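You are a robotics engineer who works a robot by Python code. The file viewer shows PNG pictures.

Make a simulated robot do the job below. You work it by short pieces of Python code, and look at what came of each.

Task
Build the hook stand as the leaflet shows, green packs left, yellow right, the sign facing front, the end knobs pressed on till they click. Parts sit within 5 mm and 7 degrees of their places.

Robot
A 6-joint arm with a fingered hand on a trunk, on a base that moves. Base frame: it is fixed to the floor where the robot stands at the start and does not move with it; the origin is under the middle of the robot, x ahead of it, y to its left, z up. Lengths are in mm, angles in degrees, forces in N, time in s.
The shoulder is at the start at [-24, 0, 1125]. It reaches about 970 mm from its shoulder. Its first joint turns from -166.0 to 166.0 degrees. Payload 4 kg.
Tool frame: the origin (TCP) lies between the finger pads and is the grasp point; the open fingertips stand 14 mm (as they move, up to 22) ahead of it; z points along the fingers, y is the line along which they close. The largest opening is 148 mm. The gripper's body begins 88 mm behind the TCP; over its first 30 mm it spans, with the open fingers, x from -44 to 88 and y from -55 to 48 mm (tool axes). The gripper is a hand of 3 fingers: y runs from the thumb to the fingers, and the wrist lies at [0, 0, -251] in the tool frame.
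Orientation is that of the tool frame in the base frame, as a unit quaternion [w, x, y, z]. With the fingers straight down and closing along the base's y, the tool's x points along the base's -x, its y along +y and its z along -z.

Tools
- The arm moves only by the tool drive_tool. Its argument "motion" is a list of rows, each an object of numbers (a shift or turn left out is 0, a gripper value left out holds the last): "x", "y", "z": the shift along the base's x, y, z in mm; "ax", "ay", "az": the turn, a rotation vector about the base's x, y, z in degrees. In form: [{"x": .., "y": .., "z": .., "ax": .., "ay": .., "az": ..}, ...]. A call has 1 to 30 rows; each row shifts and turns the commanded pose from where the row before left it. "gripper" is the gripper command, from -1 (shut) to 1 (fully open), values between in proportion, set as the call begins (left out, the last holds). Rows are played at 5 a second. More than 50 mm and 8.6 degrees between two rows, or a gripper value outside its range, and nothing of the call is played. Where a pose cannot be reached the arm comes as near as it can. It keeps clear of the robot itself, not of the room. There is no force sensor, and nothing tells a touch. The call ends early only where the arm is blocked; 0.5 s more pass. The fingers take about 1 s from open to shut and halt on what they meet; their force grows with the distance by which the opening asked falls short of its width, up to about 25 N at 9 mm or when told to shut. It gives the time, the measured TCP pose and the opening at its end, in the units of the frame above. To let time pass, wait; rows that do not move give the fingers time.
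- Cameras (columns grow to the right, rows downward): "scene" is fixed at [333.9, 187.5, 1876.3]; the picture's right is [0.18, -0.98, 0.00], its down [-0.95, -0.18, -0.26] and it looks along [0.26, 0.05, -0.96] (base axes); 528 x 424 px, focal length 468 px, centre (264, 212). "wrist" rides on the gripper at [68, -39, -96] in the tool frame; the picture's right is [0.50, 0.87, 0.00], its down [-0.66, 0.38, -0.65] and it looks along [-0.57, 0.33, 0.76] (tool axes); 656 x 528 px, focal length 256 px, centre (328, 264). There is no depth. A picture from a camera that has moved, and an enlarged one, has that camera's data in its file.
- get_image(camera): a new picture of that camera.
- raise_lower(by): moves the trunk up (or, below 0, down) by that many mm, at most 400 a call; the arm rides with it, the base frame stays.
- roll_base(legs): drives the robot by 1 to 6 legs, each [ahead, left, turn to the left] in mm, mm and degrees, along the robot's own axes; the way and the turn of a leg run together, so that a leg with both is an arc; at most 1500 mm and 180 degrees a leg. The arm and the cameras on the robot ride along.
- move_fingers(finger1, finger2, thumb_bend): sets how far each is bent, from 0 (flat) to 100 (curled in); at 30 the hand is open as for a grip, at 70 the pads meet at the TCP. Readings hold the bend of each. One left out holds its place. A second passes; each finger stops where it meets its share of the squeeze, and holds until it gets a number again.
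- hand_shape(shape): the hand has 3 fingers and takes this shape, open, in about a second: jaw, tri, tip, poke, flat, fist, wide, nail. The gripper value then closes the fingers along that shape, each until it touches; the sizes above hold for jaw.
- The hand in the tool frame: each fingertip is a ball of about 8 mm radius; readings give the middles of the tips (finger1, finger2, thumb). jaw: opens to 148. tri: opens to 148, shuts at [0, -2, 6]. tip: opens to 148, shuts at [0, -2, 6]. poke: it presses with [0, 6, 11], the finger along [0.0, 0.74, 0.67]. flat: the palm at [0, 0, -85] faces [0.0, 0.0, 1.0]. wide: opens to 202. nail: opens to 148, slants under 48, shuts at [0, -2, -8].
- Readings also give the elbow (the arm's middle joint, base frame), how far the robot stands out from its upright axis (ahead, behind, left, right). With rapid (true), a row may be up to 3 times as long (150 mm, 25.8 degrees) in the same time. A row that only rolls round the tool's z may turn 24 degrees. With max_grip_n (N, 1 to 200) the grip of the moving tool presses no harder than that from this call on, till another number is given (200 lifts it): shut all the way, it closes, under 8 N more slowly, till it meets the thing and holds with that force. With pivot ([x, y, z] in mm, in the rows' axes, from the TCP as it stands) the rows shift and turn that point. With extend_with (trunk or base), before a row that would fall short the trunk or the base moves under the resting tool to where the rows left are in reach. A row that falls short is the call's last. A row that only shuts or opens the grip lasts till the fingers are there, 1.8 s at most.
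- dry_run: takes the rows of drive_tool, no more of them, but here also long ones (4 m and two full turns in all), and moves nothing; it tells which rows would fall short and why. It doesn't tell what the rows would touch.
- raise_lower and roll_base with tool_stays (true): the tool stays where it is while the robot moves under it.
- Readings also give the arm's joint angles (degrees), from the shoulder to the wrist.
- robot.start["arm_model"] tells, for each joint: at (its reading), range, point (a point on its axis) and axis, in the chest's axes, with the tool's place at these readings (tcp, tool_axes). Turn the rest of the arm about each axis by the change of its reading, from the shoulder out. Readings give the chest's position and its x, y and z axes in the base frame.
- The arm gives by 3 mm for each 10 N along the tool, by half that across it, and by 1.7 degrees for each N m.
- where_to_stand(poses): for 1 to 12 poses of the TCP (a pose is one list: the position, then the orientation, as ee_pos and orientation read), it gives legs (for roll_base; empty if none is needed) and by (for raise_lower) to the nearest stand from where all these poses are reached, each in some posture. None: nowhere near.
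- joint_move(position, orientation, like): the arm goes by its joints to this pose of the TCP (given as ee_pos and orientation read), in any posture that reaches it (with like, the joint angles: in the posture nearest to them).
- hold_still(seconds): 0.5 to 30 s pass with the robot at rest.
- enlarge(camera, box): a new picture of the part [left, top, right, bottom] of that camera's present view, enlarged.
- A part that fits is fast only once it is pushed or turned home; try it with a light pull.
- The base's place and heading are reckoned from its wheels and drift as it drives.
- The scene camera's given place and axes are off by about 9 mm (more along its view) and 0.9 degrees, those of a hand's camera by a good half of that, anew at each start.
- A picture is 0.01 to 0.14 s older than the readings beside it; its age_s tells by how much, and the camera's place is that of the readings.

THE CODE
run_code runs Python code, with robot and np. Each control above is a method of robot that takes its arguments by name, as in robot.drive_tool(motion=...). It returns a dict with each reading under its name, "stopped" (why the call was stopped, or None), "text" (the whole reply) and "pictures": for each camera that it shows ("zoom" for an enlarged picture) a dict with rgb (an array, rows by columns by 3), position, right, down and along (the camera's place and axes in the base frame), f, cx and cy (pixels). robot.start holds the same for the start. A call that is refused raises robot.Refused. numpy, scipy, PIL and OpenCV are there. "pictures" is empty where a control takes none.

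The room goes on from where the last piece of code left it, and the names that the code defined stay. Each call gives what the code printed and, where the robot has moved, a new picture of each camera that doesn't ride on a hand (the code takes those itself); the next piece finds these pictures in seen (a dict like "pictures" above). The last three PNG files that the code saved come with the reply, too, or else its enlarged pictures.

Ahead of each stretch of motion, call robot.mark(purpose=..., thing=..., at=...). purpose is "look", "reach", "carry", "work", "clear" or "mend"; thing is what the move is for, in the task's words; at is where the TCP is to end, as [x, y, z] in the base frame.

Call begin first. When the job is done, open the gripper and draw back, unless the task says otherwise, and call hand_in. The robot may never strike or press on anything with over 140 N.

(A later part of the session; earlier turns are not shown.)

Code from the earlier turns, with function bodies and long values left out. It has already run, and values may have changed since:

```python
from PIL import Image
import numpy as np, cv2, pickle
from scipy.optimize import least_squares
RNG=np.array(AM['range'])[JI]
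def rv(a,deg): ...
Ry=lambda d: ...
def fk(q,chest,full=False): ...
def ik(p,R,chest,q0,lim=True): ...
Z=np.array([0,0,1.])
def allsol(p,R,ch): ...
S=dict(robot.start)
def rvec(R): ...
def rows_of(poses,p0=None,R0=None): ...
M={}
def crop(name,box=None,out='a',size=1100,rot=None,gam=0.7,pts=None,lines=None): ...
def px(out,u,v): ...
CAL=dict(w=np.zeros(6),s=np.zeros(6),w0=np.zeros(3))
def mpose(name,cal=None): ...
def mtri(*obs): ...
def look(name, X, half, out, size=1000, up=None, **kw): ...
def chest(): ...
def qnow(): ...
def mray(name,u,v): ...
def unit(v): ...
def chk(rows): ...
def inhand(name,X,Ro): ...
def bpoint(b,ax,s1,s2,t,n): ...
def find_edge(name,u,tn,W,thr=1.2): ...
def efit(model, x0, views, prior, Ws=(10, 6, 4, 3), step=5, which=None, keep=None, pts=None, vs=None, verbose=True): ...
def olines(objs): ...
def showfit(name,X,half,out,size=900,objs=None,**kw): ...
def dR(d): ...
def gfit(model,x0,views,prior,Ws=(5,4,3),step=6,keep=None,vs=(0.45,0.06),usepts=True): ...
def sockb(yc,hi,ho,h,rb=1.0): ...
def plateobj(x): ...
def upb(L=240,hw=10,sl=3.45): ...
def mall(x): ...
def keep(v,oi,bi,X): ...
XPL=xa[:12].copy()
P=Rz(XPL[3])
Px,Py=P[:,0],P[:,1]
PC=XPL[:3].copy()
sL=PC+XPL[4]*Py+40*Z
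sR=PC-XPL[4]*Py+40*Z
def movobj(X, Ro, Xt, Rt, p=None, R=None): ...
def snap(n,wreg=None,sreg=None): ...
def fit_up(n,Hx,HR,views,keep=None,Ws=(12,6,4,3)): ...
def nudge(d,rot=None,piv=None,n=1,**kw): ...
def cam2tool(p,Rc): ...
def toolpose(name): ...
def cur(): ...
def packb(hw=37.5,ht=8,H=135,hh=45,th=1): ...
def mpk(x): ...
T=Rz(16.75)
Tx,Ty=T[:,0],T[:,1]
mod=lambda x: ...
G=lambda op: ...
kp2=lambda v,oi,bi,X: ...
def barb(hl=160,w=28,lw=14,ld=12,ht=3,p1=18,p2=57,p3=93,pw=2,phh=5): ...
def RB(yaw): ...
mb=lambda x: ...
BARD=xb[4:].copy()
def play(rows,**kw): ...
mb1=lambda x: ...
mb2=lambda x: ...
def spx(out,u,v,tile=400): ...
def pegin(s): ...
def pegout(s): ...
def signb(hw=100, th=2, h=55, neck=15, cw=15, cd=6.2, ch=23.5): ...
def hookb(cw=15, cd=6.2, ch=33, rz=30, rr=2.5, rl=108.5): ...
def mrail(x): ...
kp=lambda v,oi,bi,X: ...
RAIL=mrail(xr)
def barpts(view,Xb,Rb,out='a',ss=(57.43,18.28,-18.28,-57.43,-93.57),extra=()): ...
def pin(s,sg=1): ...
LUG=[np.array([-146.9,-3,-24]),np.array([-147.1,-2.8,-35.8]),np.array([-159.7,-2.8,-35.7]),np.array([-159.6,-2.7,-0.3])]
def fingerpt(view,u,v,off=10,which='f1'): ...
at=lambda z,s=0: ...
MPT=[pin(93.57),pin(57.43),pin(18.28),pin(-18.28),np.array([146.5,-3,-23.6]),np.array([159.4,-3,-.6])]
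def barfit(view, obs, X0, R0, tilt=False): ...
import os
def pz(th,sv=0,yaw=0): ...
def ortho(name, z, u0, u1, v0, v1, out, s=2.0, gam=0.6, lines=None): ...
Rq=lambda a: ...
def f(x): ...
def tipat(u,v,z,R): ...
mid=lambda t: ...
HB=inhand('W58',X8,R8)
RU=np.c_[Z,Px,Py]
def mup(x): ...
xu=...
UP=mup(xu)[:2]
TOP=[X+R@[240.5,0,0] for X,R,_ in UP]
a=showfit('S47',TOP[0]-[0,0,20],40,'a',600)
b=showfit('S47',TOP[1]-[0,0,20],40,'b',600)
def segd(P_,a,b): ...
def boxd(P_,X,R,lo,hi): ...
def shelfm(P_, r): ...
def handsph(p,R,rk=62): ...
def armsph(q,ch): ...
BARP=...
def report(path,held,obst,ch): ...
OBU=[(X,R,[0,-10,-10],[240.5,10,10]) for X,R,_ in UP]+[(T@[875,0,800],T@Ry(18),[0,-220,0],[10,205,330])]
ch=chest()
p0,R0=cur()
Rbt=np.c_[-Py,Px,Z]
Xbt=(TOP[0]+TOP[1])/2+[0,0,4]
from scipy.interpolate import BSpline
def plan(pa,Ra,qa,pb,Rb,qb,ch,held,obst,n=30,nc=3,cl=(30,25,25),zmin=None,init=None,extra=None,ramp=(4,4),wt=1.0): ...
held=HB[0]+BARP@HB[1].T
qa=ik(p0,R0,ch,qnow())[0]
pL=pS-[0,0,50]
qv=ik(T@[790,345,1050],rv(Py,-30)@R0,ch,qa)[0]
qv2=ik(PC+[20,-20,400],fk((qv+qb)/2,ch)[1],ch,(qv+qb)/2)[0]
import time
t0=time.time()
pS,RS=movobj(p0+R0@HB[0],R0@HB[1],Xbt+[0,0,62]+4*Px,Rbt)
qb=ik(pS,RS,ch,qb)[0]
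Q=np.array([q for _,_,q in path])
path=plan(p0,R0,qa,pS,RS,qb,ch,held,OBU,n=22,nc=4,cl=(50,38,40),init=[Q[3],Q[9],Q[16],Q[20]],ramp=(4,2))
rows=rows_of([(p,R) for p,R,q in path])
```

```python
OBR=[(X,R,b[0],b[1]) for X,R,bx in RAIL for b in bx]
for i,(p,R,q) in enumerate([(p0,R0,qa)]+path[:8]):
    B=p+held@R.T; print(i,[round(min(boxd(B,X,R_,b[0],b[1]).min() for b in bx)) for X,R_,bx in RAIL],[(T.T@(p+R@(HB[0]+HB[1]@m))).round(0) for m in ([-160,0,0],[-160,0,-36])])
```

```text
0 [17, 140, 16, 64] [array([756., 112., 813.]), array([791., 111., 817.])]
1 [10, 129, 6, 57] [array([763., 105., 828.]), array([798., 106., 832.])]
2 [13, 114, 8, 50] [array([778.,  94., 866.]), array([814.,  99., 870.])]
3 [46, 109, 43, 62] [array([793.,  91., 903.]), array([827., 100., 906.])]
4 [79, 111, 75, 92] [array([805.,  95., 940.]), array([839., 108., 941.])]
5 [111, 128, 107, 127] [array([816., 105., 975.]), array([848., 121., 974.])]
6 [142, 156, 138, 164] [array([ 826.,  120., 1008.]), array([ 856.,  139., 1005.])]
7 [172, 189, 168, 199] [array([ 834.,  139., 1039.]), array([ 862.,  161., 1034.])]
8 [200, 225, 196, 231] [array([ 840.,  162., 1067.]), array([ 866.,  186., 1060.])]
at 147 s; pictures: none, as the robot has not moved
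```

```python
OB1=OBU+[(T@[0,0,0],T,[690,60,806],[820,100,836]),(T@[0,0,0],T,[802,60,806],[820,126,862])]
Q=np.array([q for _,_,q in path])
ex=lambda i,p,R,q: np.array([max(0,112+min(i,3)*10-(p+R@held[0])@Ty)*1.5*(i<6)])
path=plan(p0,R0,qa,pS,RS,qb,ch,held,OB1,n=24,nc=5,cl=(48,36,40),init=[Q[1],Q[5],Q[11],Q[17],Q[20]],ramp=(4,2),extra=ex)
report(path,held,OBU,ch)
for i,(p,R,q) in enumerate([(p0,R0,qa)]+path[:6]):
    B=p+held@R.T; print(i,[round(min(boxd(B,X,R_,b[0],b[1]).min() for b in bx)) for X,R_,bx in RAIL],[(T.T@(p+R@(HB[0]+HB[1]@m))).round(0) for m in ([-160,0,0],[-160,0,-36],[160,0,0])])
rows=rows_of([(p,R) for p,R,q in path]); chk(rows)
```

```text
cost 665 rows 24
0 [ 88.  33. 833.] q [-22.  47.  84.  -5.  43.  24.] held 37 hand 21 arm 66 self 200 shelf 71 zmin 817 vmax 434
1 [ 69.  31. 838.] q [-24.  45.  87.  -8.  42.  21.] held 24 hand 24 arm 50 self 200 shelf 83 zmin 827 vmax 442
2 [ 51.  29. 845.] q [-25.  43.  90. -11.  42.  18.] held 14 hand 31 arm 40 self 200 shelf 94 zmin 832 vmax 446
3 [ 34.  26. 855.] q [-27.  41.  94. -14.  42.  14.] held 19 hand 21 arm 36 self 200 shelf 99 zmin 839 vmax 448
4 [ 20.  21. 869.] q [-29.  38.  97. -18.  42.  12.] held 38 hand 27 arm 42 self 200 shelf 104 zmin 850 vmax 445
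5 [ 14.  12. 896.] q [-31.  35.  99. -23.  45.  11.] held 59 hand 36 arm 59 self 200 shelf 107 zmin 872 vmax 435
6 [ 21.  -1. 933.] q [-33.  32.  99. -29.  52.  13.] held 72 hand 42 arm 80 self 200 shelf 105 zmin 901 vmax 416
7 [ 18. -10. 953.] q [-35.  31.  99. -35.  57.  13.] held 80 hand 45 arm 88 self 200 shelf 87 zmin 912 vmax 431
8 [ 13. -17. 967.] q [-38.  30. 100. -39.  61.  12.] held 85 hand 49 arm 95 self 200 shelf 69 zmin 919 vmax 445
9 [  8. -23. 981.] q [-40.  29. 102. -44.  65.  11.] held 84 hand 47 arm 103 self 200 shelf 55 zmin 927 vmax 459
10 [  3. -27. 994.] q [-43.  29. 103. -48.  68.  10.] held 80 hand 43 arm 113 self 200 shelf 44 zmin 936 vmax 470
11 [  -3.  -31. 1008.] q [-45.  28. 105. -53.  71.   8.] held 74 hand 41 arm 126 self 200 shelf 36 zmin 946 vmax 480
12 [  -8.  -35. 1023.] q [-47.  28. 107. -57.  75.   7.] held 68 hand 42 arm 140 self 200 shelf 31 zmin 959 vmax 487
13 [ -14.  -40. 1039.] q [-50.  27. 110. -61.  78.   5.] held 61 hand 49 arm 156 self 200 shelf 26 zmin 973 vmax 491
14 [ -19.  -46. 1056.] q [-52.  26. 113. -65.  81.   3.] held 54 hand 61 arm 173 self 200 shelf 25 zmin 990 vmax 492
15 [ -24.  -53. 1072.] q [-54.  25. 116. -68.  85.   1.] held 49 hand 73 arm 189 self 200 shelf 28 zmin 1008 vmax 488
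16 [ -28.  -60. 1088.] q [-55.  24. 120. -73.  88.  -1.] held 50 hand 62 arm 203 self 200 shelf 33 zmin 1026 vmax 480
17 [ -29.  -68. 1102.] q [-56.  23. 124. -77.  90.  -2.] held 48 hand 54 arm 216 self 200 shelf 41 zmin 1044 vmax 469
18 [ -29.  -73. 1114.] q [-57.  23. 128. -82.  93.  -4.] held 49 hand 49 arm 228 self 200 shelf 51 zmin 1061 vmax 455
19 [ -27.  -75. 1124.] q [-57.  22. 132. -87.  95.  -5.] held 48 hand 46 arm 238 self 200 shelf 64 zmin 1076 vmax 455
20 [ -24.  -76. 1129.] q [-56.  23. 136. -94.  97.  -6.] held 49 hand 45 arm 230 self 199 shelf 81 zmin 1087 vmax 469
21 [ -18.  -74. 1127.] q [ -55.   24.  140. -101.   99.   -6.] held 47 hand 40 arm 218 self 198 shelf 102 zmin 1093 vmax 482
22 [ -10.  -72. 1114.] q [ -51.   26.  143. -110.  100.   -5.] held 39 hand 25 arm 200 self 196 shelf 129 zmin 1087 vmax 492
23 [  -5.  -71. 1104.] q [ -49.   28.  145. -114.  101.   -4.] held 30 hand 14 arm 191 self 195 shelf 143 zmin 1078 vmax 494
0 [17, 140, 16, 64] [array([756., 112., 813.]), array([791., 111., 817.]), array([765., 432., 824.])]
1 [13, 141, 11, 67] [array([760., 114., 818.]), array([796., 114., 822.]), array([753., 434., 825.])]
2 [17, 147, 17, 76] [array([773., 120., 830.]), array([808., 126., 834.]), array([723., 436., 828.])]
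3 [28, 150, 28, 83] [array([786., 130., 845.]), array([820., 140., 848.]), array([694., 436., 832.])]
4 [35, 158, 33, 92] [array([798., 142., 861.]), array([831., 157., 864.]), array([667., 433., 839.])]
5 [52, 170, 50, 107] [array([810., 155., 884.]), array([841., 175., 886.]), array([643., 426., 850.])]
6 [88, 180, 85, 132] [array([823., 166., 926.]), array([851., 188., 927.]), array([626., 412., 872.])]
24 rows; max 40.0 7.8
every row is in reach
fingertips at the last pose, as now bent (base frame): [[541.0, 418.0, 1085.0], [544.0, 486.0, 1085.0], [541.0, 452.0, 1120.0]]
at 147 s; pictures: scene
```

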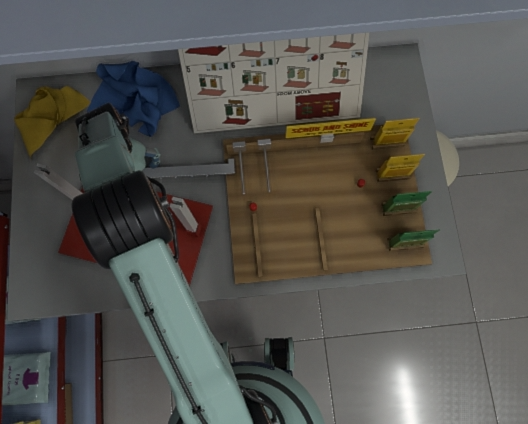

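```python
p1=p0+[0,0,66]; q1=ik(p1,R0,ch,qa)[0]
path=plan(p1,R0,q1,pS,RS,qb,ch,held,OB1,n=22,nc=4,cl=(50,38,40),init=[[-25,38,86,-15,55,23],[-39,32,97,-45,70,16],[-57,26,118,-72,92,1],[-58,24,138,-96,99,-5]],ramp=(3,2))
full=[(p0+[0,0,z],R0,ik(p0+[0,0,z],R0,ch,qa)[0]) for z in (12,38,66)]+path
report(full,held,OB1,ch)
rows=rows_of([(p,R) for p,R,q in full]); chk(rows)
```

```text
cost 451 rows 23
0 [ 96.  33. 843.] q [-21.  47.  82.  -4.  44.  26.] held 10 hand 25 arm 77 self 200 shelf 59 zmin 825 vmax 432
1 [ 96.  33. 869.] q [-21.  44.  83.  -4.  47.  26.] held 10 hand 25 arm 87 self 200 shelf 44 zmin 851 vmax 432
2 [ 96.  33. 897.] q [-21.  41.  83.  -4.  49.  25.] held 24 hand 25 arm 103 self 200 shelf 28 zmin 879 vmax 432
3 [ 93.  27. 902.] q [-22.  41.  83.  -6.  51.  25.] held 34 hand 26 arm 102 self 200 shelf 28 zmin 891 vmax 427
4 [ 86.  14. 914.] q [-23.  39.  84. -11.  54.  24.] held 46 hand 32 arm 99 self 200 shelf 30 zmin 897 vmax 419
5 [ 78.   4. 926.] q [-25.  38.  85. -16.  57.  22.] held 53 hand 40 arm 94 self 200 shelf 34 zmin 902 vmax 412
6 [ 69.  -3. 939.] q [-27.  37.  86. -21.  61.  21.] held 55 hand 48 arm 89 self 200 shelf 41 zmin 909 vmax 405
7 [ 60. -10. 952.] q [-30.  36.  87. -26.  64.  20.] held 62 hand 47 arm 86 self 200 shelf 50 zmin 915 vmax 411
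8 [ 51. -15. 966.] q [-32.  35.  88. -31.  67.  19.] held 74 hand 42 arm 85 self 200 shelf 63 zmin 921 vmax 430
9 [ 41. -19. 979.] q [-35.  34.  90. -36.  70.  18.] held 88 hand 40 arm 85 self 200 shelf 65 zmin 927 vmax 448
10 [ 32. -23. 991.] q [-38.  34.  92. -40.  73.  17.] held 86 hand 41 arm 87 self 200 shelf 48 zmin 934 vmax 465
11 [  23.  -27. 1003.] q [-40.  33.  94. -45.  76.  16.] held 81 hand 44 arm 92 self 200 shelf 35 zmin 940 vmax 480
12 [  14.  -31. 1014.] q [-43.  33.  97. -49.  79.  15.] held 76 hand 45 arm 100 self 200 shelf 26 zmin 947 vmax 492
13 [   6.  -36. 1025.] q [-45.  32.  99. -53.  82.  14.] held 71 hand 44 arm 110 self 200 shelf 20 zmin 955 vmax 501
14 [  -2.  -39. 1037.] q [-48.  32. 102. -57.  84.  12.] held 64 hand 48 arm 123 self 200 shelf 18 zmin 965 vmax 507
15 [  -9.  -43. 1049.] q [-50.  31. 106. -61.  87.  11.] held 58 hand 56 arm 138 self 200 shelf 18 zmin 976 vmax 510
16 [ -15.  -46. 1061.] q [-52.  31. 109. -65.  89.   9.] held 53 hand 66 arm 154 self 200 shelf 18 zmin 989 vmax 509
17 [ -21.  -50. 1074.] q [-54.  30. 113. -69.  91.   7.] held 50 hand 72 arm 171 self 200 shelf 22 zmin 1004 vmax 505
18 [ -26.  -53. 1087.] q [-55.  29. 117. -73.  93.   5.] held 51 hand 65 arm 189 self 200 shelf 28 zmin 1020 vmax 497
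19 [ -31.  -56. 1101.] q [-57.  28. 121. -77.  95.   2.] held 52 hand 59 arm 206 self 200 shelf 38 zmin 1039 vmax 486
20 [ -34.  -60. 1114.] q [-58.  26. 126. -82.  97.  -0.] held 50 hand 56 arm 222 self 200 shelf 50 zmin 1057 vmax 471
21 [ -34.  -64. 1124.] q [-58.  25. 130. -87.  98.  -3.] held 50 hand 53 arm 236 self 198 shelf 65 zmin 1074 vmax 468
22 [ -30.  -67. 1130.] q [-57.  25. 135. -93.  99.  -4.] held 51 hand 50 arm 237 self 197 shelf 82 zmin 1087 vmax 480
23 [ -23.  -69. 1128.] q [ -55.   25.  139. -100.  100.   -5.] held 48 hand 42 arm 221 self 196 shelf 103 zmin 1093 vmax 488
24 [ -11.  -70. 1114.] q [ -52.   27.  143. -110.  101.   -5.] held 38 hand 25 arm 201 self 195 shelf 130 zmin 1086 vmax 494
25 [  -5.  -71. 1104.] q [ -49.   28.  145. -114.  101.   -4.] held 30 hand 14 arm 191 self 195 shelf 143 zmin 1078 vmax 494
26 rows; max 28.0 7.8
every row is in reach
fingertips at the last pose, as now bent (base frame): [[541.0, 418.0, 1085.0], [543.0, 486.0, 1085.0], [540.0, 452.0, 1121.0]]
at 147 s; pictures: scene
```

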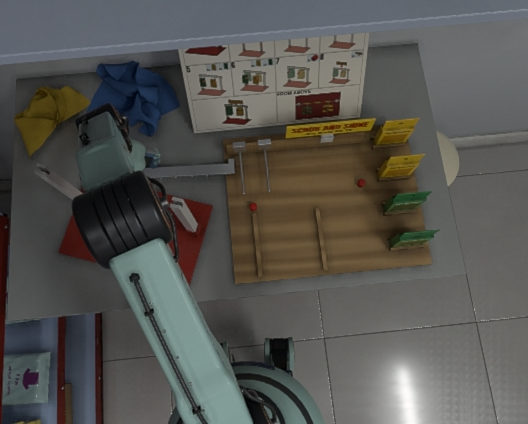

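```python
robot.mark(purpose='carry',thing='crossbar',at=list(pS))
play(rows); print(S['fingertips'],S['bend'],S['chest position'])
snap('59',sreg=[0,90,270,300]); p,R=cur(); Xe,Re=p+R@HB[0],R@HB[1]
crop('W59',None,'a',1100,gam=.55); barpts('W59',Xe,Re,'b',ss=(93.57,18.28,-18.28),extra=[('lug','W59',Xe+Re@[153,-3,-20],25)]); crop('S59',[0,450,1000,1200],'c',1200,gam=.6);
```

```text
t 152.7 p [ 533.06  451.19 1103.39] z [0.993, -0.019, 0.113] y [0.113, 0.004, -0.994] gap 34.0 q [ -49.4   27.8  144.8 -114.2  100.8   -4.2] stop None
[[34.9, 21.1, 6.3], [-33.1, 23.1, 4.8], [0.2, -13.3, 8.5]] [52.0, 53.0, 70.0] [142.1, 185.5, 1129.4]
at 153 s; pictures: scene, a.png, b.png, c.png
```

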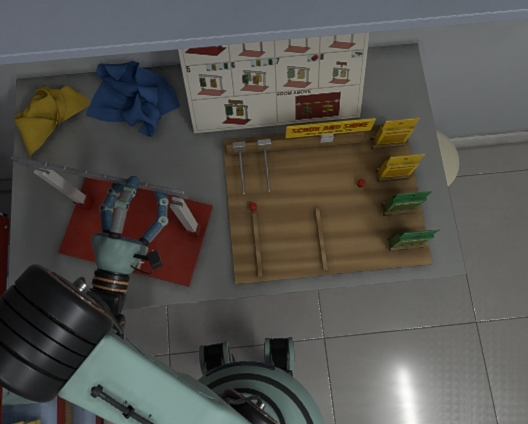

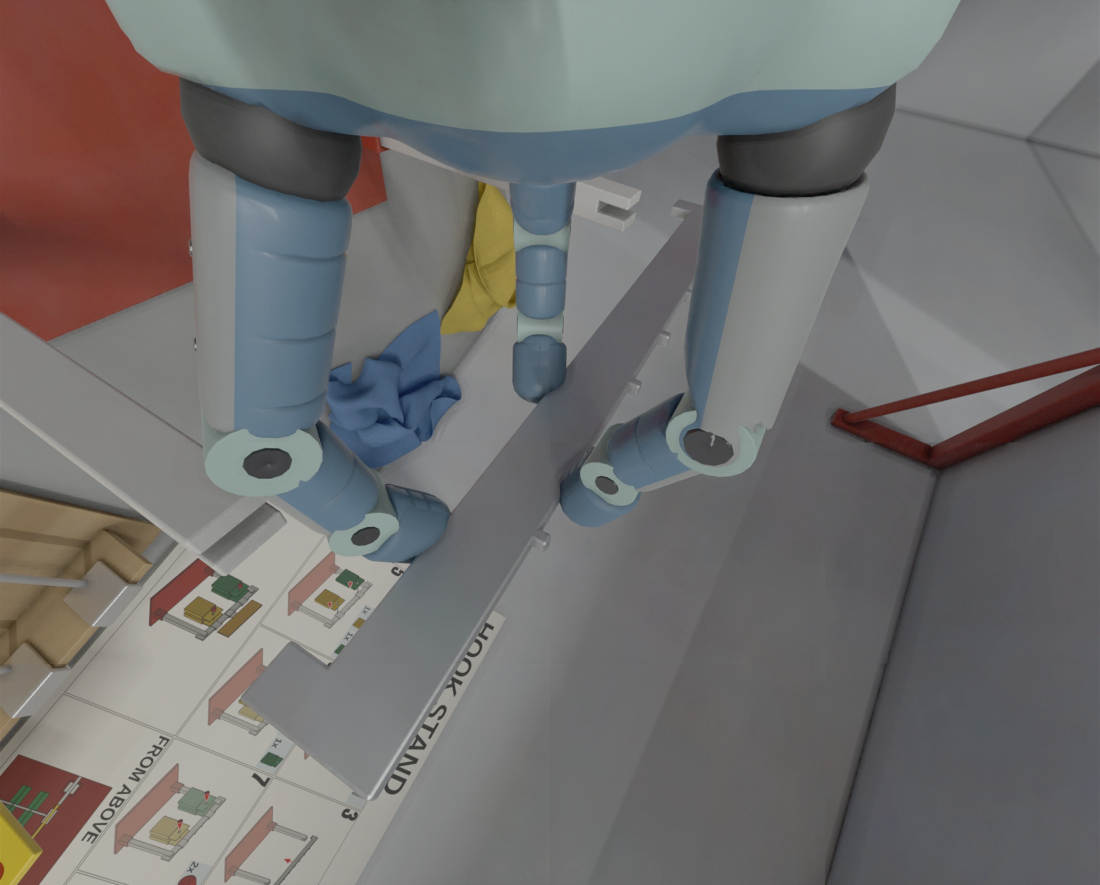

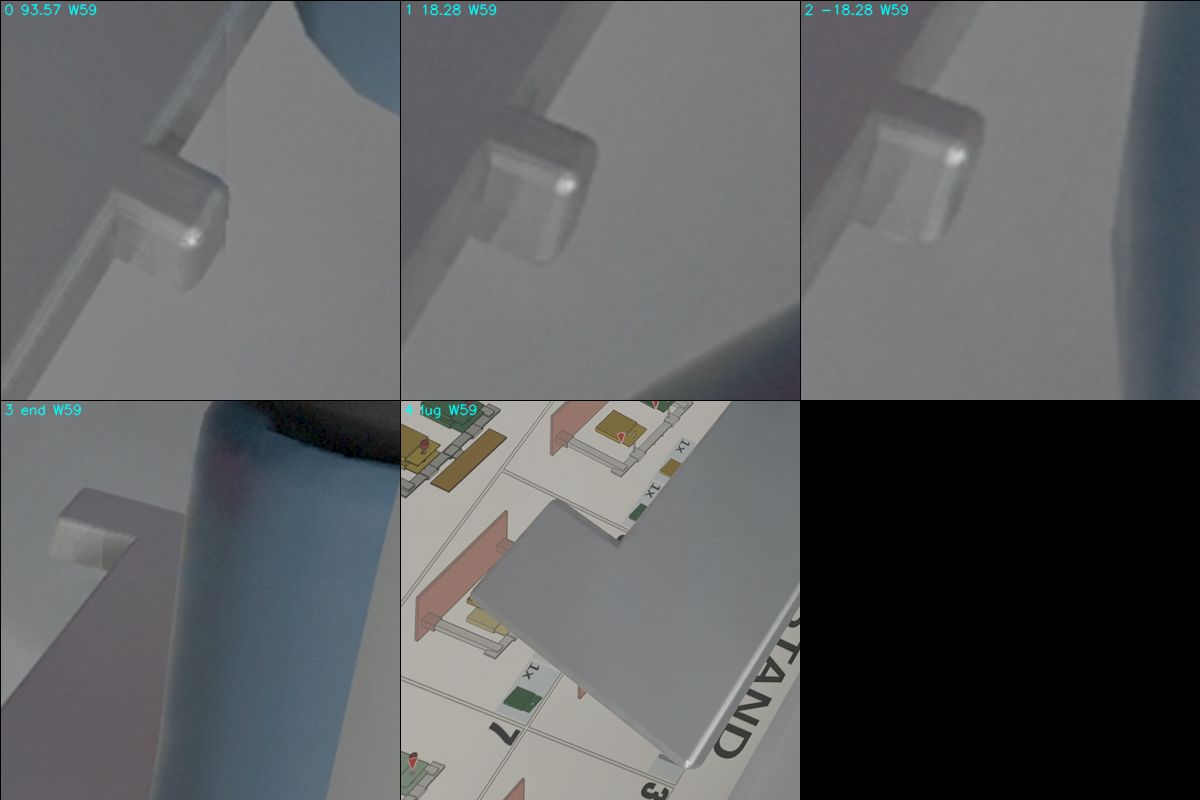

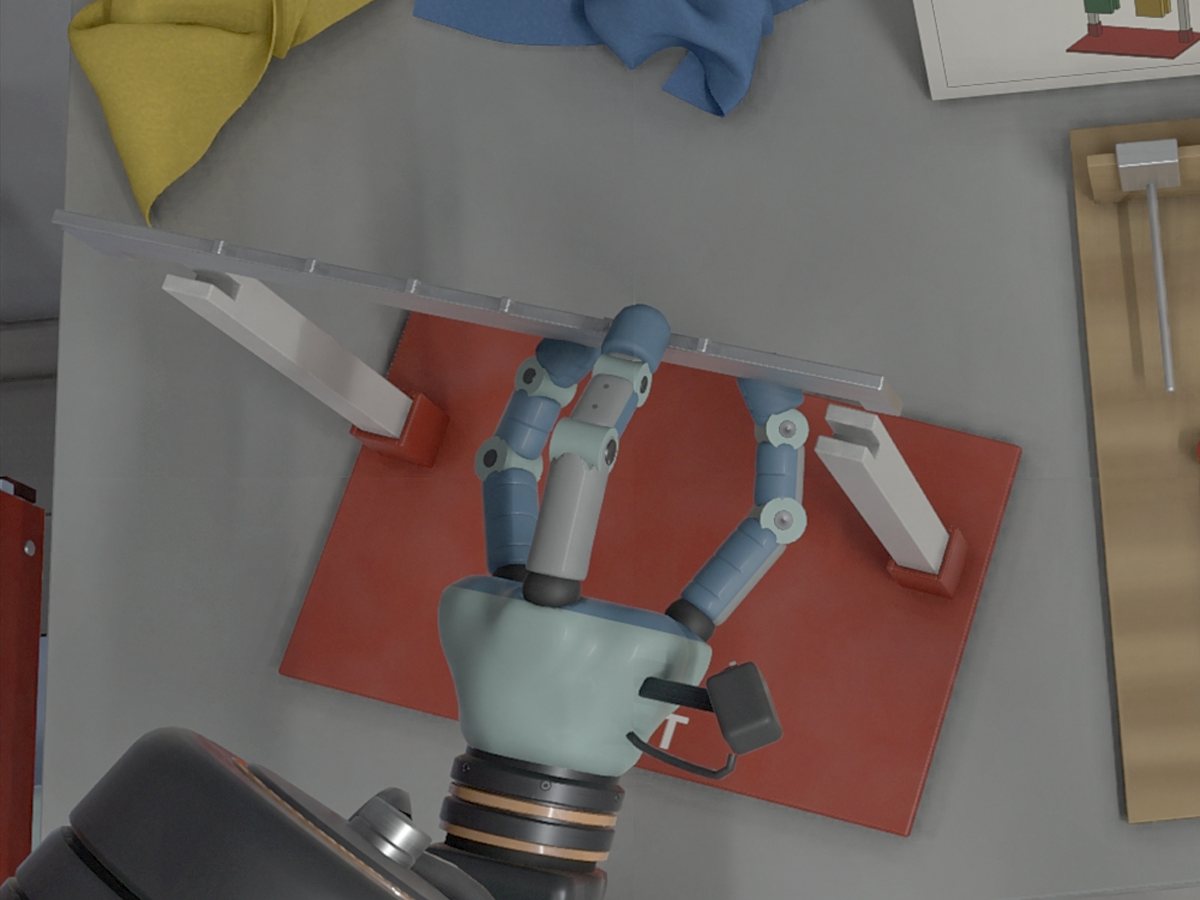

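```python
obs=[(pin(93.57),spx('b',114,192)),(pin(93.57,-1),spx('b',143,147)),(pin(18.28),spx('b',488,140)),(pin(-18.28),spx('b',878,113)),(LUG[2],spx('b',85,489)),(LUG[1],spx('b',59,516)),(LUG[0],spx('b',135,538)),(MPT[4],spx('b',620,548)),(MPT[5],spx('b',689,763)),(np.array([159.5,-3,-35.4]),spx('b',473,592)),(np.array([147.5,-3,-35.4]),spx('b',556,502))]
Xh,Rh=barfit('W59',obs,Xe,Re,True)
BB_=barb(*BARD)
def fitbar(n,X0,R0,Ws=(10,6,4,3),pts=None,up=UP):
    mod=lambda x:[(X0+x[:3],dR(x[3:6])@R0,BB_)]+up+[plateobj(XPL)]
    x=efit(mod,np.zeros(6),['W'+n,'S'+n],[3,3,3,4,4,4],Ws=Ws,step=2.5,vs=None,pts=pts)
    return X0+x[:3],dR(x[3:6])@R0
# wrist view's own pose from the fixed parts first
efit(lambda x:UP+[plateobj(XPL)],[0.],['W59'],[1],Ws=(16,10,5,3),vs=(1.5,.25),step=2)
showfit('W59',TOP[1]-[0,0,5],45,'a',700,gam=.55); showfit('W59',TOP[0]-[0,0,5],45,'b',700,gam=.55);
a=np.array(Image.open('a.png'));b=np.array(Image.open('b.png')); Image.fromarray(np.hstack([a[:696,:696],b[:696,:696]])).save('a.png'); os.remove('b.png')
Xh,Rh=barfit('W59',obs,Xe,Re,True)
def barrep(X,R):
    for nm,m in [('left lug',[-147,0,-36]),('left',[-135,0,-24]),('right',[135,0,-24]),('right lug',[147,0,-36])]: print(nm,(P.T@(X+R@m-PC)+[0,0,807.8]).round(1),end='; ')
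    print('rot',(P.T@rvec(R@Rbt.T)).round(2))
barrep(Xh,Rh)
crop('S59',[0,560,820,860],'c',1500,gam=.6,lines=olines([(Xh,Rh,BB_[:3])]));
```

```text
res 6.3 tray [ 671.1   343.58 1110.29] in hand [-71.45  -5.38   9.88] [-6.5   0.33 -2.18]
x [0.] 
sd [1.]
   W59 73 med 0.44 [-1.14  1.53  0.44  0.07 -0.04 -0.22]
res 6.3 tray [ 670.86  344.81 1110.97] in hand [-71.43  -5.39   9.91] [-6.5   0.33 -2.18]
left lug [  -3.8  145.8 1070.6]; left [  -3.5  134.1 1082.9]; right [   3.7 -135.6 1091.1]; right lug [   4.  -148.  1079.5]; rot [-1.73 -0.05  1.52]
at 153 s; pictures: a.png, c.png
```

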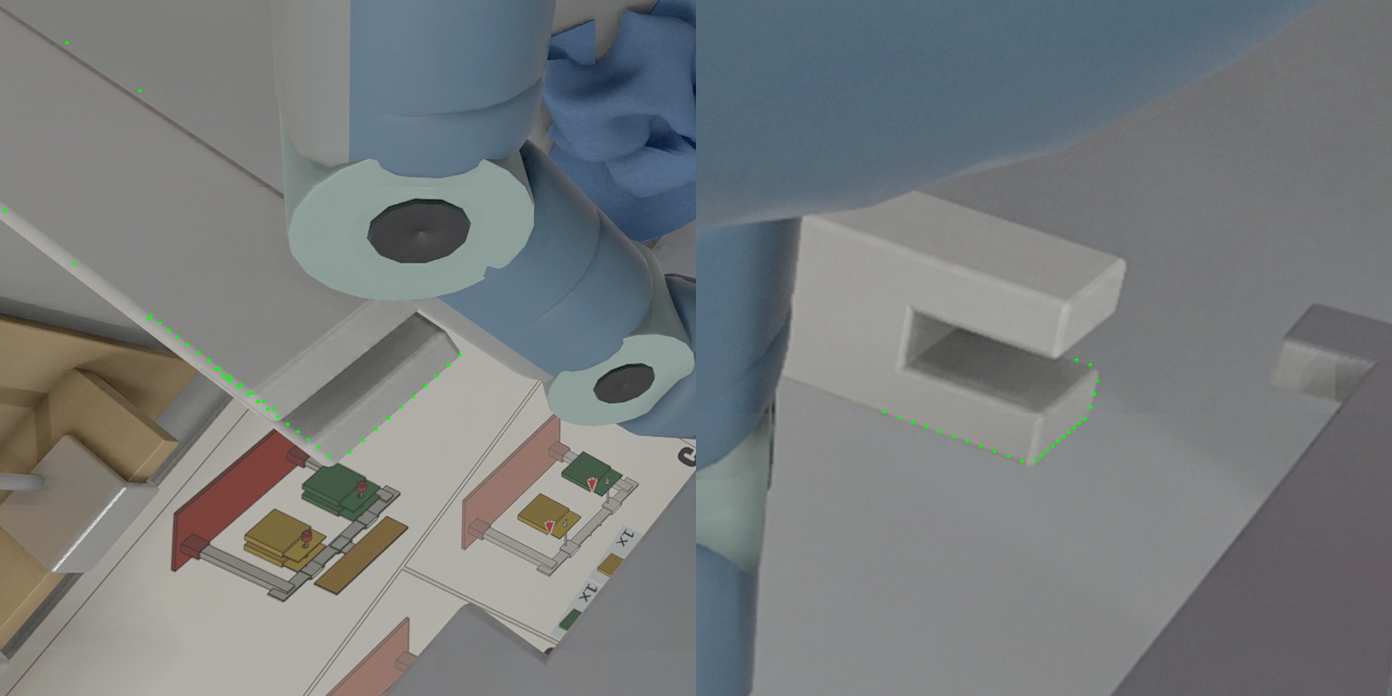

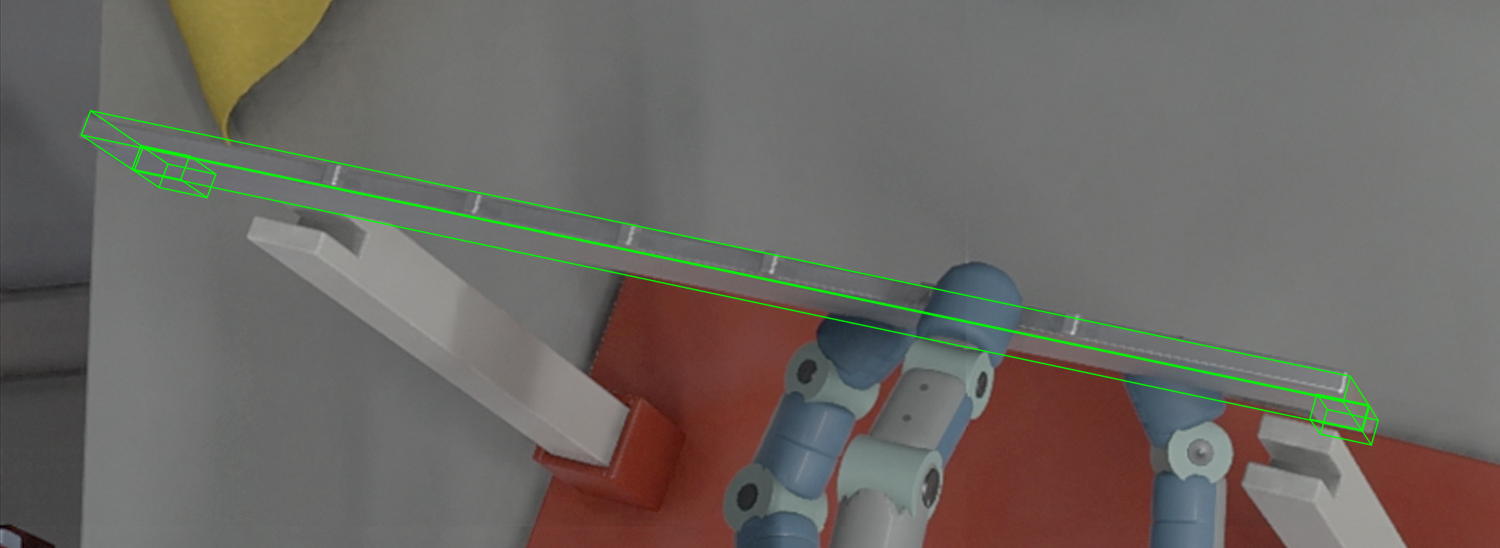

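```python
def fitbar(n,X0,R0,Ws=(10,6,4,3),pts=None,up=UP,vs=(.6,.1)):
    mod=lambda x:[(X0+x[:3],dR(x[3:6])@R0,BB_)]+up+[plateobj(XPL)]
    x=efit(mod,np.zeros(6),['W'+n,'S'+n],[3,3,3,4,4,4],Ws=Ws,step=2.5,vs=vs,pts=pts)
    return X0+x[:3],dR(x[3:6])@R0
Xh2,Rh2=fitbar('59',Xh,Rh,pts=[(0,m,o) for m,o in obs],vs=None); barrep(Xh2,Rh2)
a=showfit('S59',Xh2+Rh2@[-140,0,-25],40,'a',700,gam=.6); b=showfit('S59',Xh2+Rh2@[140,0,-25],40,'b',700,gam=.6); c=showfit('W59',Xh2+Rh2@[140,0,-25],40,'b',700,gam=.6); d=showfit('W59',Xh2+Rh2@[-140,0,-25],40,'b',700,gam=.6)
def quad(*im,out='a',n=696):
    im=[i[:n,:n] for i in im]; im+= [np.zeros_like(im[0])]*(len(im)%2)
    Image.fromarray(np.vstack([np.hstack(im[i:i+2]) for i in range(0,len(im),2)])).save(out+'.png')
quad(a,b,d,c); os.remove('b.png')
```

```text
x [-0.61 -0.23 -0.22 -0.08 -1.94  0.34] 
sd [0.05 0.02 0.05 0.02 0.13 0.02]
   W59 151 med 0.51 
   S59 271 med 0.36 
left lug [  -3.8  145.5 1070.3]; left [  -3.9  133.9 1082.7]; right [   4.6 -135.9 1090.9]; right lug [   5.4 -148.2 1079.3]; rot [-1.72 -2.    1.83]
at 153 s; pictures: a.png
```

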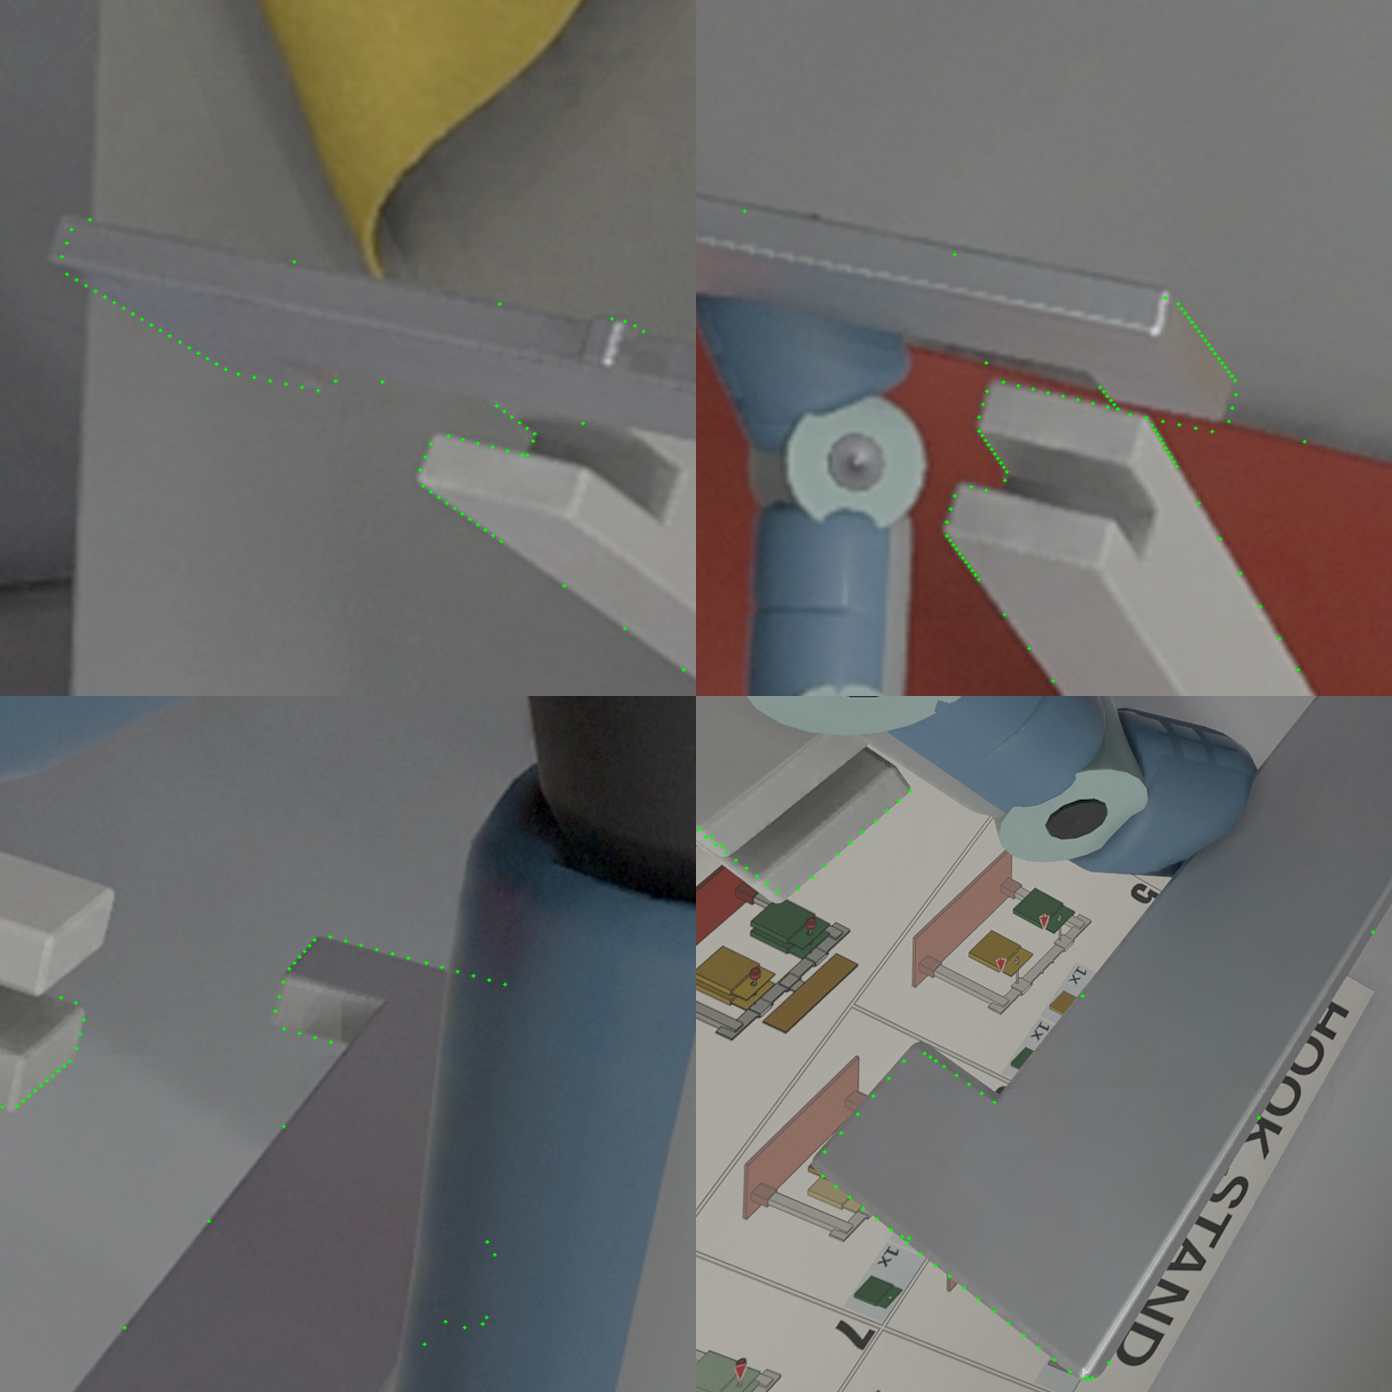

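```python
sp=[(0,np.array([159.4,-2.4,0]),px('b',0,0))][:0]
Xh2,Rh2=fitbar('59',Xh2,Rh2,Ws=(12,8,6,4,3),pts=[(0,m,o) for m,o in obs],vs=(1.5,.25)); barrep(Xh2,Rh2)
a=showfit('S59',Xh2+Rh2@[-140,0,-25],40,'a',700,gam=.6); b=showfit('S59',Xh2+Rh2@[140,0,-25],40,'b',700,gam=.6); c=showfit('W59',Xh2+Rh2@[140,0,-25],40,'b',700,gam=.6); d=showfit('W59',Xh2+Rh2@[-140,0,-25],40,'b',700,gam=.6)
quad(a,b,d,c); os.remove('b.png'); print(inhand('W59',Xh2,Rh2))
```

```text
x [ 0.65  1.11 -0.65  0.07 -0.27  0.13] 
sd [0.08 0.05 0.1  0.03 0.16 0.02]
   W59 153 med 0.64 [ 0.27  2.17 -0.48  0.16 -0.03 -0.03]
   S59 274 med 0.31 [ 0.19  0.26  0.36 -0.02  0.01  0.  ]
left lug [  -3.4  146.7 1069.9]; left [  -3.5  135.1 1082.2]; right [   5.6 -134.7 1090.1]; right lug [   6.5 -147.  1078.5]; rot [-1.64 -2.27  1.95]
(array([-71.25,  -5.32,   8.98]), array([[ 1.  ,  0.  , -0.04],
       [-0.04,  0.07, -1.  ],
       [ 0.  ,  1.  ,  0.07]]))
at 153 s; pictures: a.png
```

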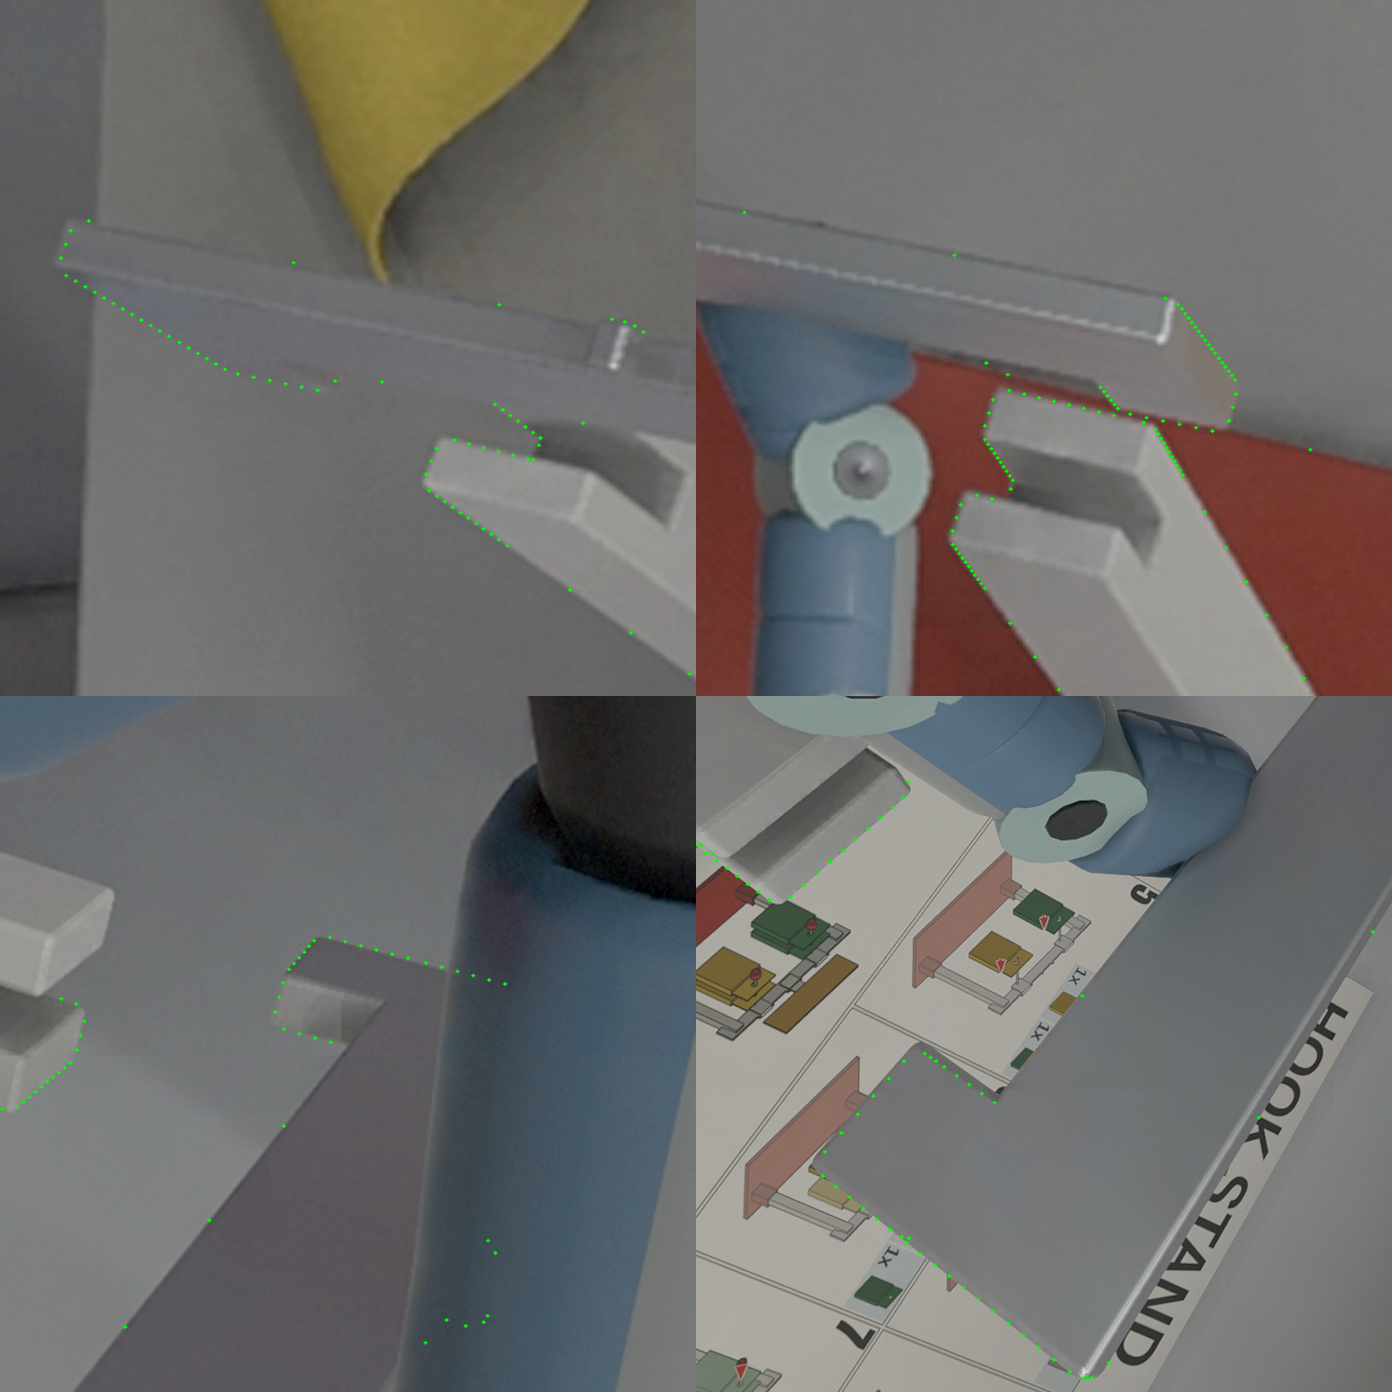

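```python
look('S59',Xh2+Rh2@[140,0,-25],40,'_a',700); look('W59',Xh2+Rh2@[140,0,-25],40,'_b',700); os.remove('_a.png'); os.remove('_b.png')
Xj,e=mtri(px('_a',165,470),px('_b',380,123)); p,R=toolpose('W59'); j=R.T@(Xj-p); print(j,e)
er=np.array([.866,.5,0]); n=np.array([.5,-.866,0]); print(j@er,j@n)
Xbt=(TOP[0]+TOP[1])/2+[0,0,4]
pF,RF=movobj(Xh2,Rh2,Xbt,Rbt,p,R)
pts=[j-l*n+8.2*(np.cos(t)*er+np.sin(t)*Z) for l in np.linspace(0,17,6) for t in np.linspace(0,6.28,36)]
tipc=np.array(S['fingertips'][0]); jc=j-8.5*n; ax=unit(tipc-jc); bk=np.cross(n,ax)
pts2=[jc+ax*a+10.3*(np.cos(t)*n+np.sin(t)*bk) for a in np.linspace(5,22,6) for t in np.linspace(0,6.28,36)]
for Q_ in (pts,pts2):
    W_=pF+np.array(Q_)@RF.T; d=boxd(W_,*OBU[1]); print(d.min(),P.T@(W_[d.argmin()]-PC))
```

```text
[50.72 20.85 -9.97] [0.24, 0.24]
54.35093542005252 7.305278039902662
0.03643351715016685 [ -10.02 -124.67  210.1 ]
2.8430247244767965 [  -7.39 -121.8   209.72]
at 153 s; pictures: none, as the robot has not moved
```

```python
def objmove(n,X,R,Xt,Rt,fr=(1.,),lead=None,**kw):
    # move the held thing, seen at (X,R) in view n, to (Xt,Rt); fr: share of the straight shift at each row
    p,Rr=toolpose('W'+n); a=rvec(Rt@R.T); out=[]
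    for i,t in enumerate(fr):
        s=t if lead is None else lead[i]
        d=Xt-X; Xi=X+np.array([d[0]*s,d[1]*s,d[2]*t]); out.append(movobj(X,R,Xi,dR(a*s)@R,p,Rr))
    return play(rows_of(out,p,Rr),**kw)
Rt=rv(Py,-0.6)@Rbt
objmove('59',Xh2,Rh2,Xbt+[0,0,35]+1.0*Py,Rt,fr=(.3,.75,1),lead=(.6,1,1))
HB=inhand('W59',Xh2,Rh2)
snap('60',sreg=[0,90,270,300]); p,R=toolpose('W60')
Xe,Re=Xbt+[0,0,35]+1.0*Py,Rt
def wristfix(n,HB,Xe,Re):
    # start the view's pose where the held thing is expected
    CAL.pop('W'+n,None); p,R=toolpose('W'+n); Rr=Re@HB[1].T; pr=Xe-Rr@HB[0]; m=M['W'+n]; a=rvec(Rr@R.T)
    CAL['W'+n]=np.r_[pr+dR(a)@(m['pos']-p)-m['pos'],a]; print('start offset',CAL['W'+n])
wristfix('60',HB,Xe,Re)
X0_,R0_=fitbar('60',Xe,Re,Ws=(12,8,6,4,3),vs=(1.5,.25)); barrep(X0_,R0_); print(inhand('W60',X0_,R0_)[0])
def barviews(n,X,R):
    quad(*[showfit(v+n,X+R@[s,0,-30],32,'b',700,gam=.6) for v,s in (('S',-140),('S',140),('W',-140),('W',140))]); os.remove('b.png')
barviews('60',X0_,R0_)
```

```text
t 153.7 p [ 529.92  452.91 1079.55] z [0.995, -0.056, 0.087] y [0.089, 0.033, -0.996] gap 34.0 q [ -50.4   31.9  142.6 -110.7  100.3   -0.5] stop None
start offset [ 0.8   1.86 -0.9   0.04  0.11 -0.07]
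x [ 0.32  0.09 -0.6   0.02 -0.51  0.1 ] 
sd [0.07 0.03 0.07 0.03 0.13 0.02]
   W60 189 med 0.51 [ 0.86  2.07 -1.2  -0.04 -0.07 -0.04]
   S60 249 med 0.32 [-0.1   0.07  0.57 -0.02 -0.    0.01]
left lug [   0.8  148.7 1050.9]; left [   0.6  136.7 1062.9]; right [   1.  -133.3 1062.6]; right lug [   1.3 -145.3 1050.6]; rot [ 0.05 -1.11  0.1 ]
[-71.09  -4.82   9.21]
at 154 s; pictures: scene, a.png
```

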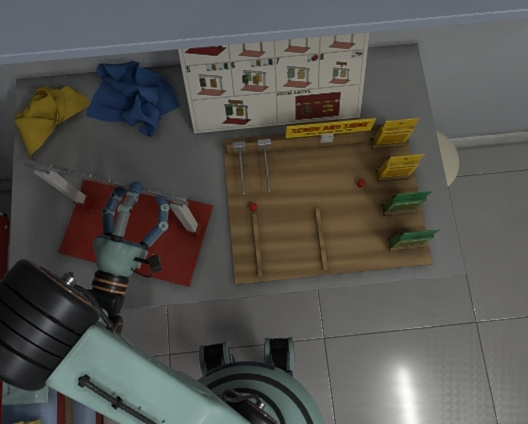

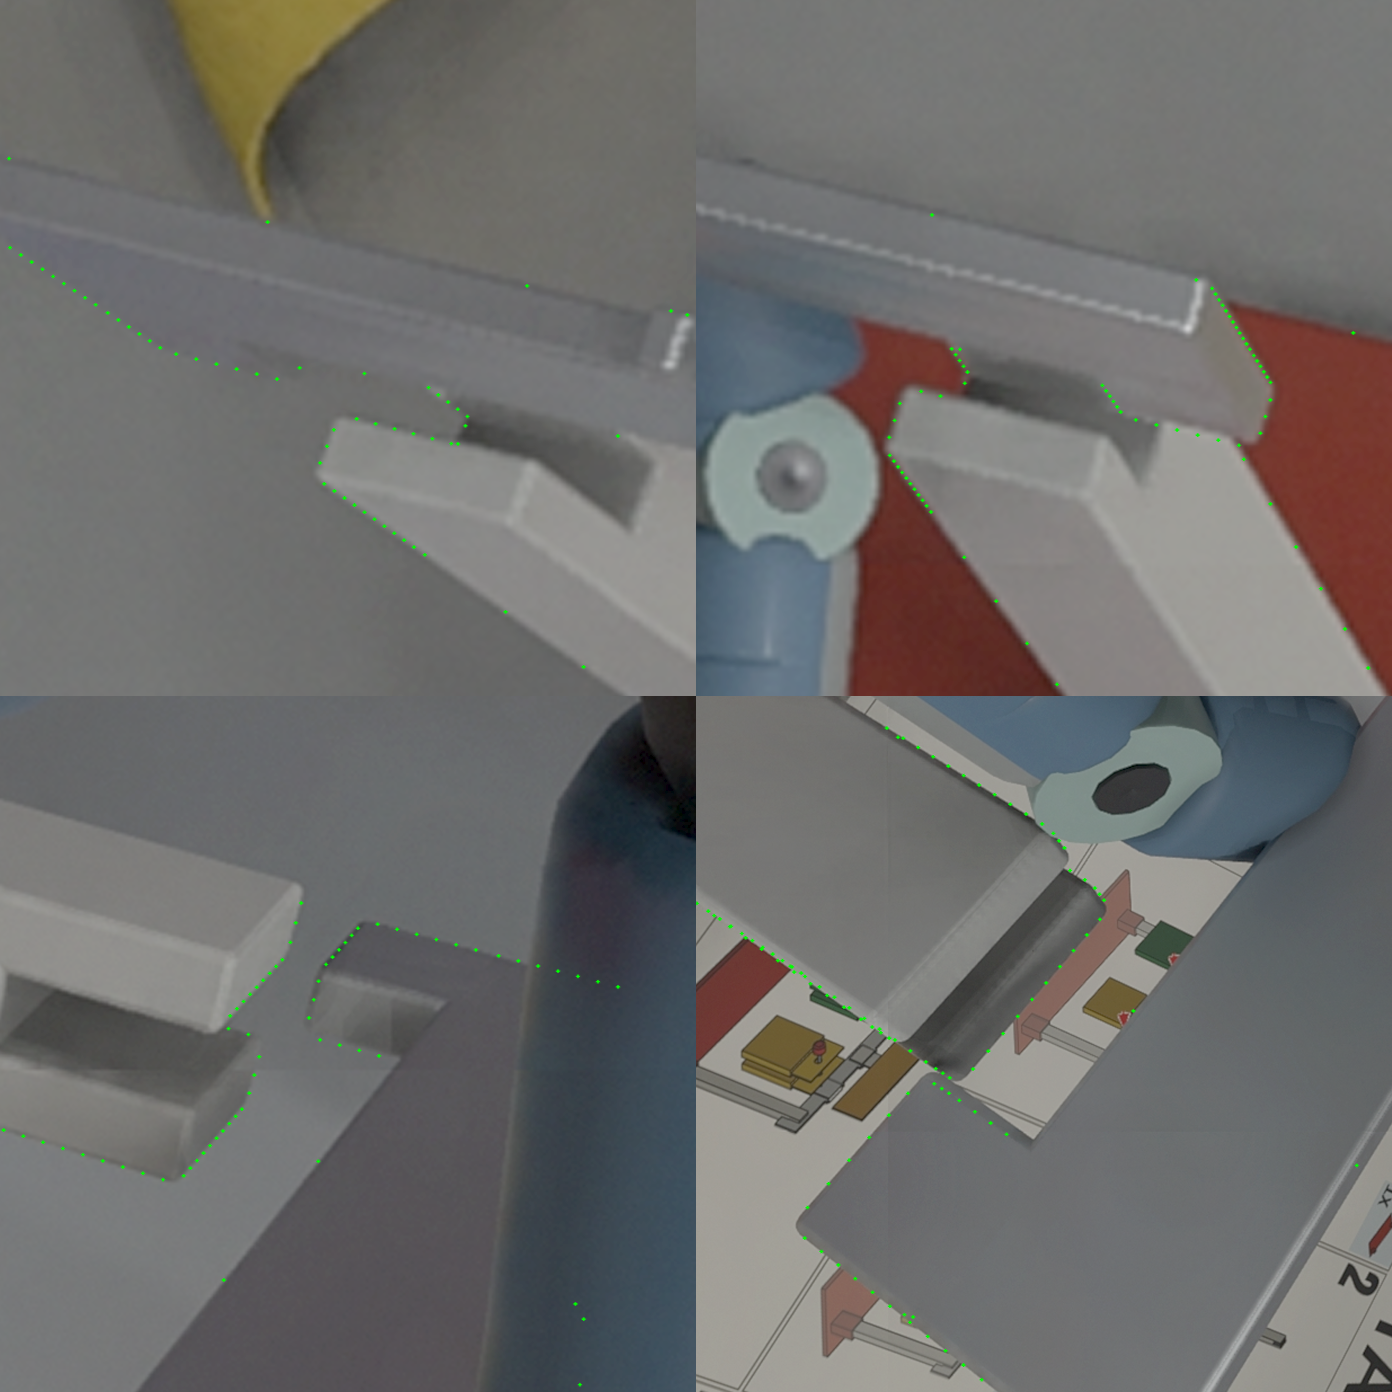

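```python
Rt=rv(Py,-0.3)@Rbt; Xe=Xbt+[0,0,22]+0.9*Py
objmove('60',X0_,R0_,Xe,Rt,fr=(.5,1),lead=(1,1))
HB=inhand('W60',X0_,R0_)
snap('61',sreg=[0,90,270,300]); wristfix('61',HB,Xe,Rt)
X1_,R1_=fitbar('61',Xe,Rt,Ws=(10,6,4,3),vs=(1.5,.25)); barrep(X1_,R1_); print(inhand('W61',X1_,R1_)[0])
barviews('61',X1_,R1_)
```

```text
t 154.5 p [ 530.29  451.76 1066.83] z [0.996, -0.057, 0.07] y [0.072, 0.031, -0.997] gap 34.0 q [ -50.4   33.5  142.4 -110.5   99.9    0.7] stop None
start offset [-0.21  3.09 -1.06  0.06 -0.22 -0.09]
x [ 0.13  0.23  0.66 -0.24  0.27  0.1 ] 
sd [0.07 0.04 0.11 0.04 0.13 0.02]
   W61 161 med 0.42 [ 0.41  2.95  0.15 -0.17 -0.14  0.11]
   S61 262 med 0.32 [-0.6  -0.02  0.21 -0.01 -0.03  0.  ]
left lug [  -0.1  148.5 1038.3]; left [  -0.1  136.6 1050.4]; right [   0.4 -133.4 1051.6]; right lug [   0.4 -145.5 1039.6]; rot [-0.25 -0.04  0.1 ]
[-71.16  -4.97   9.22]
at 155 s; pictures: scene, a.png
```

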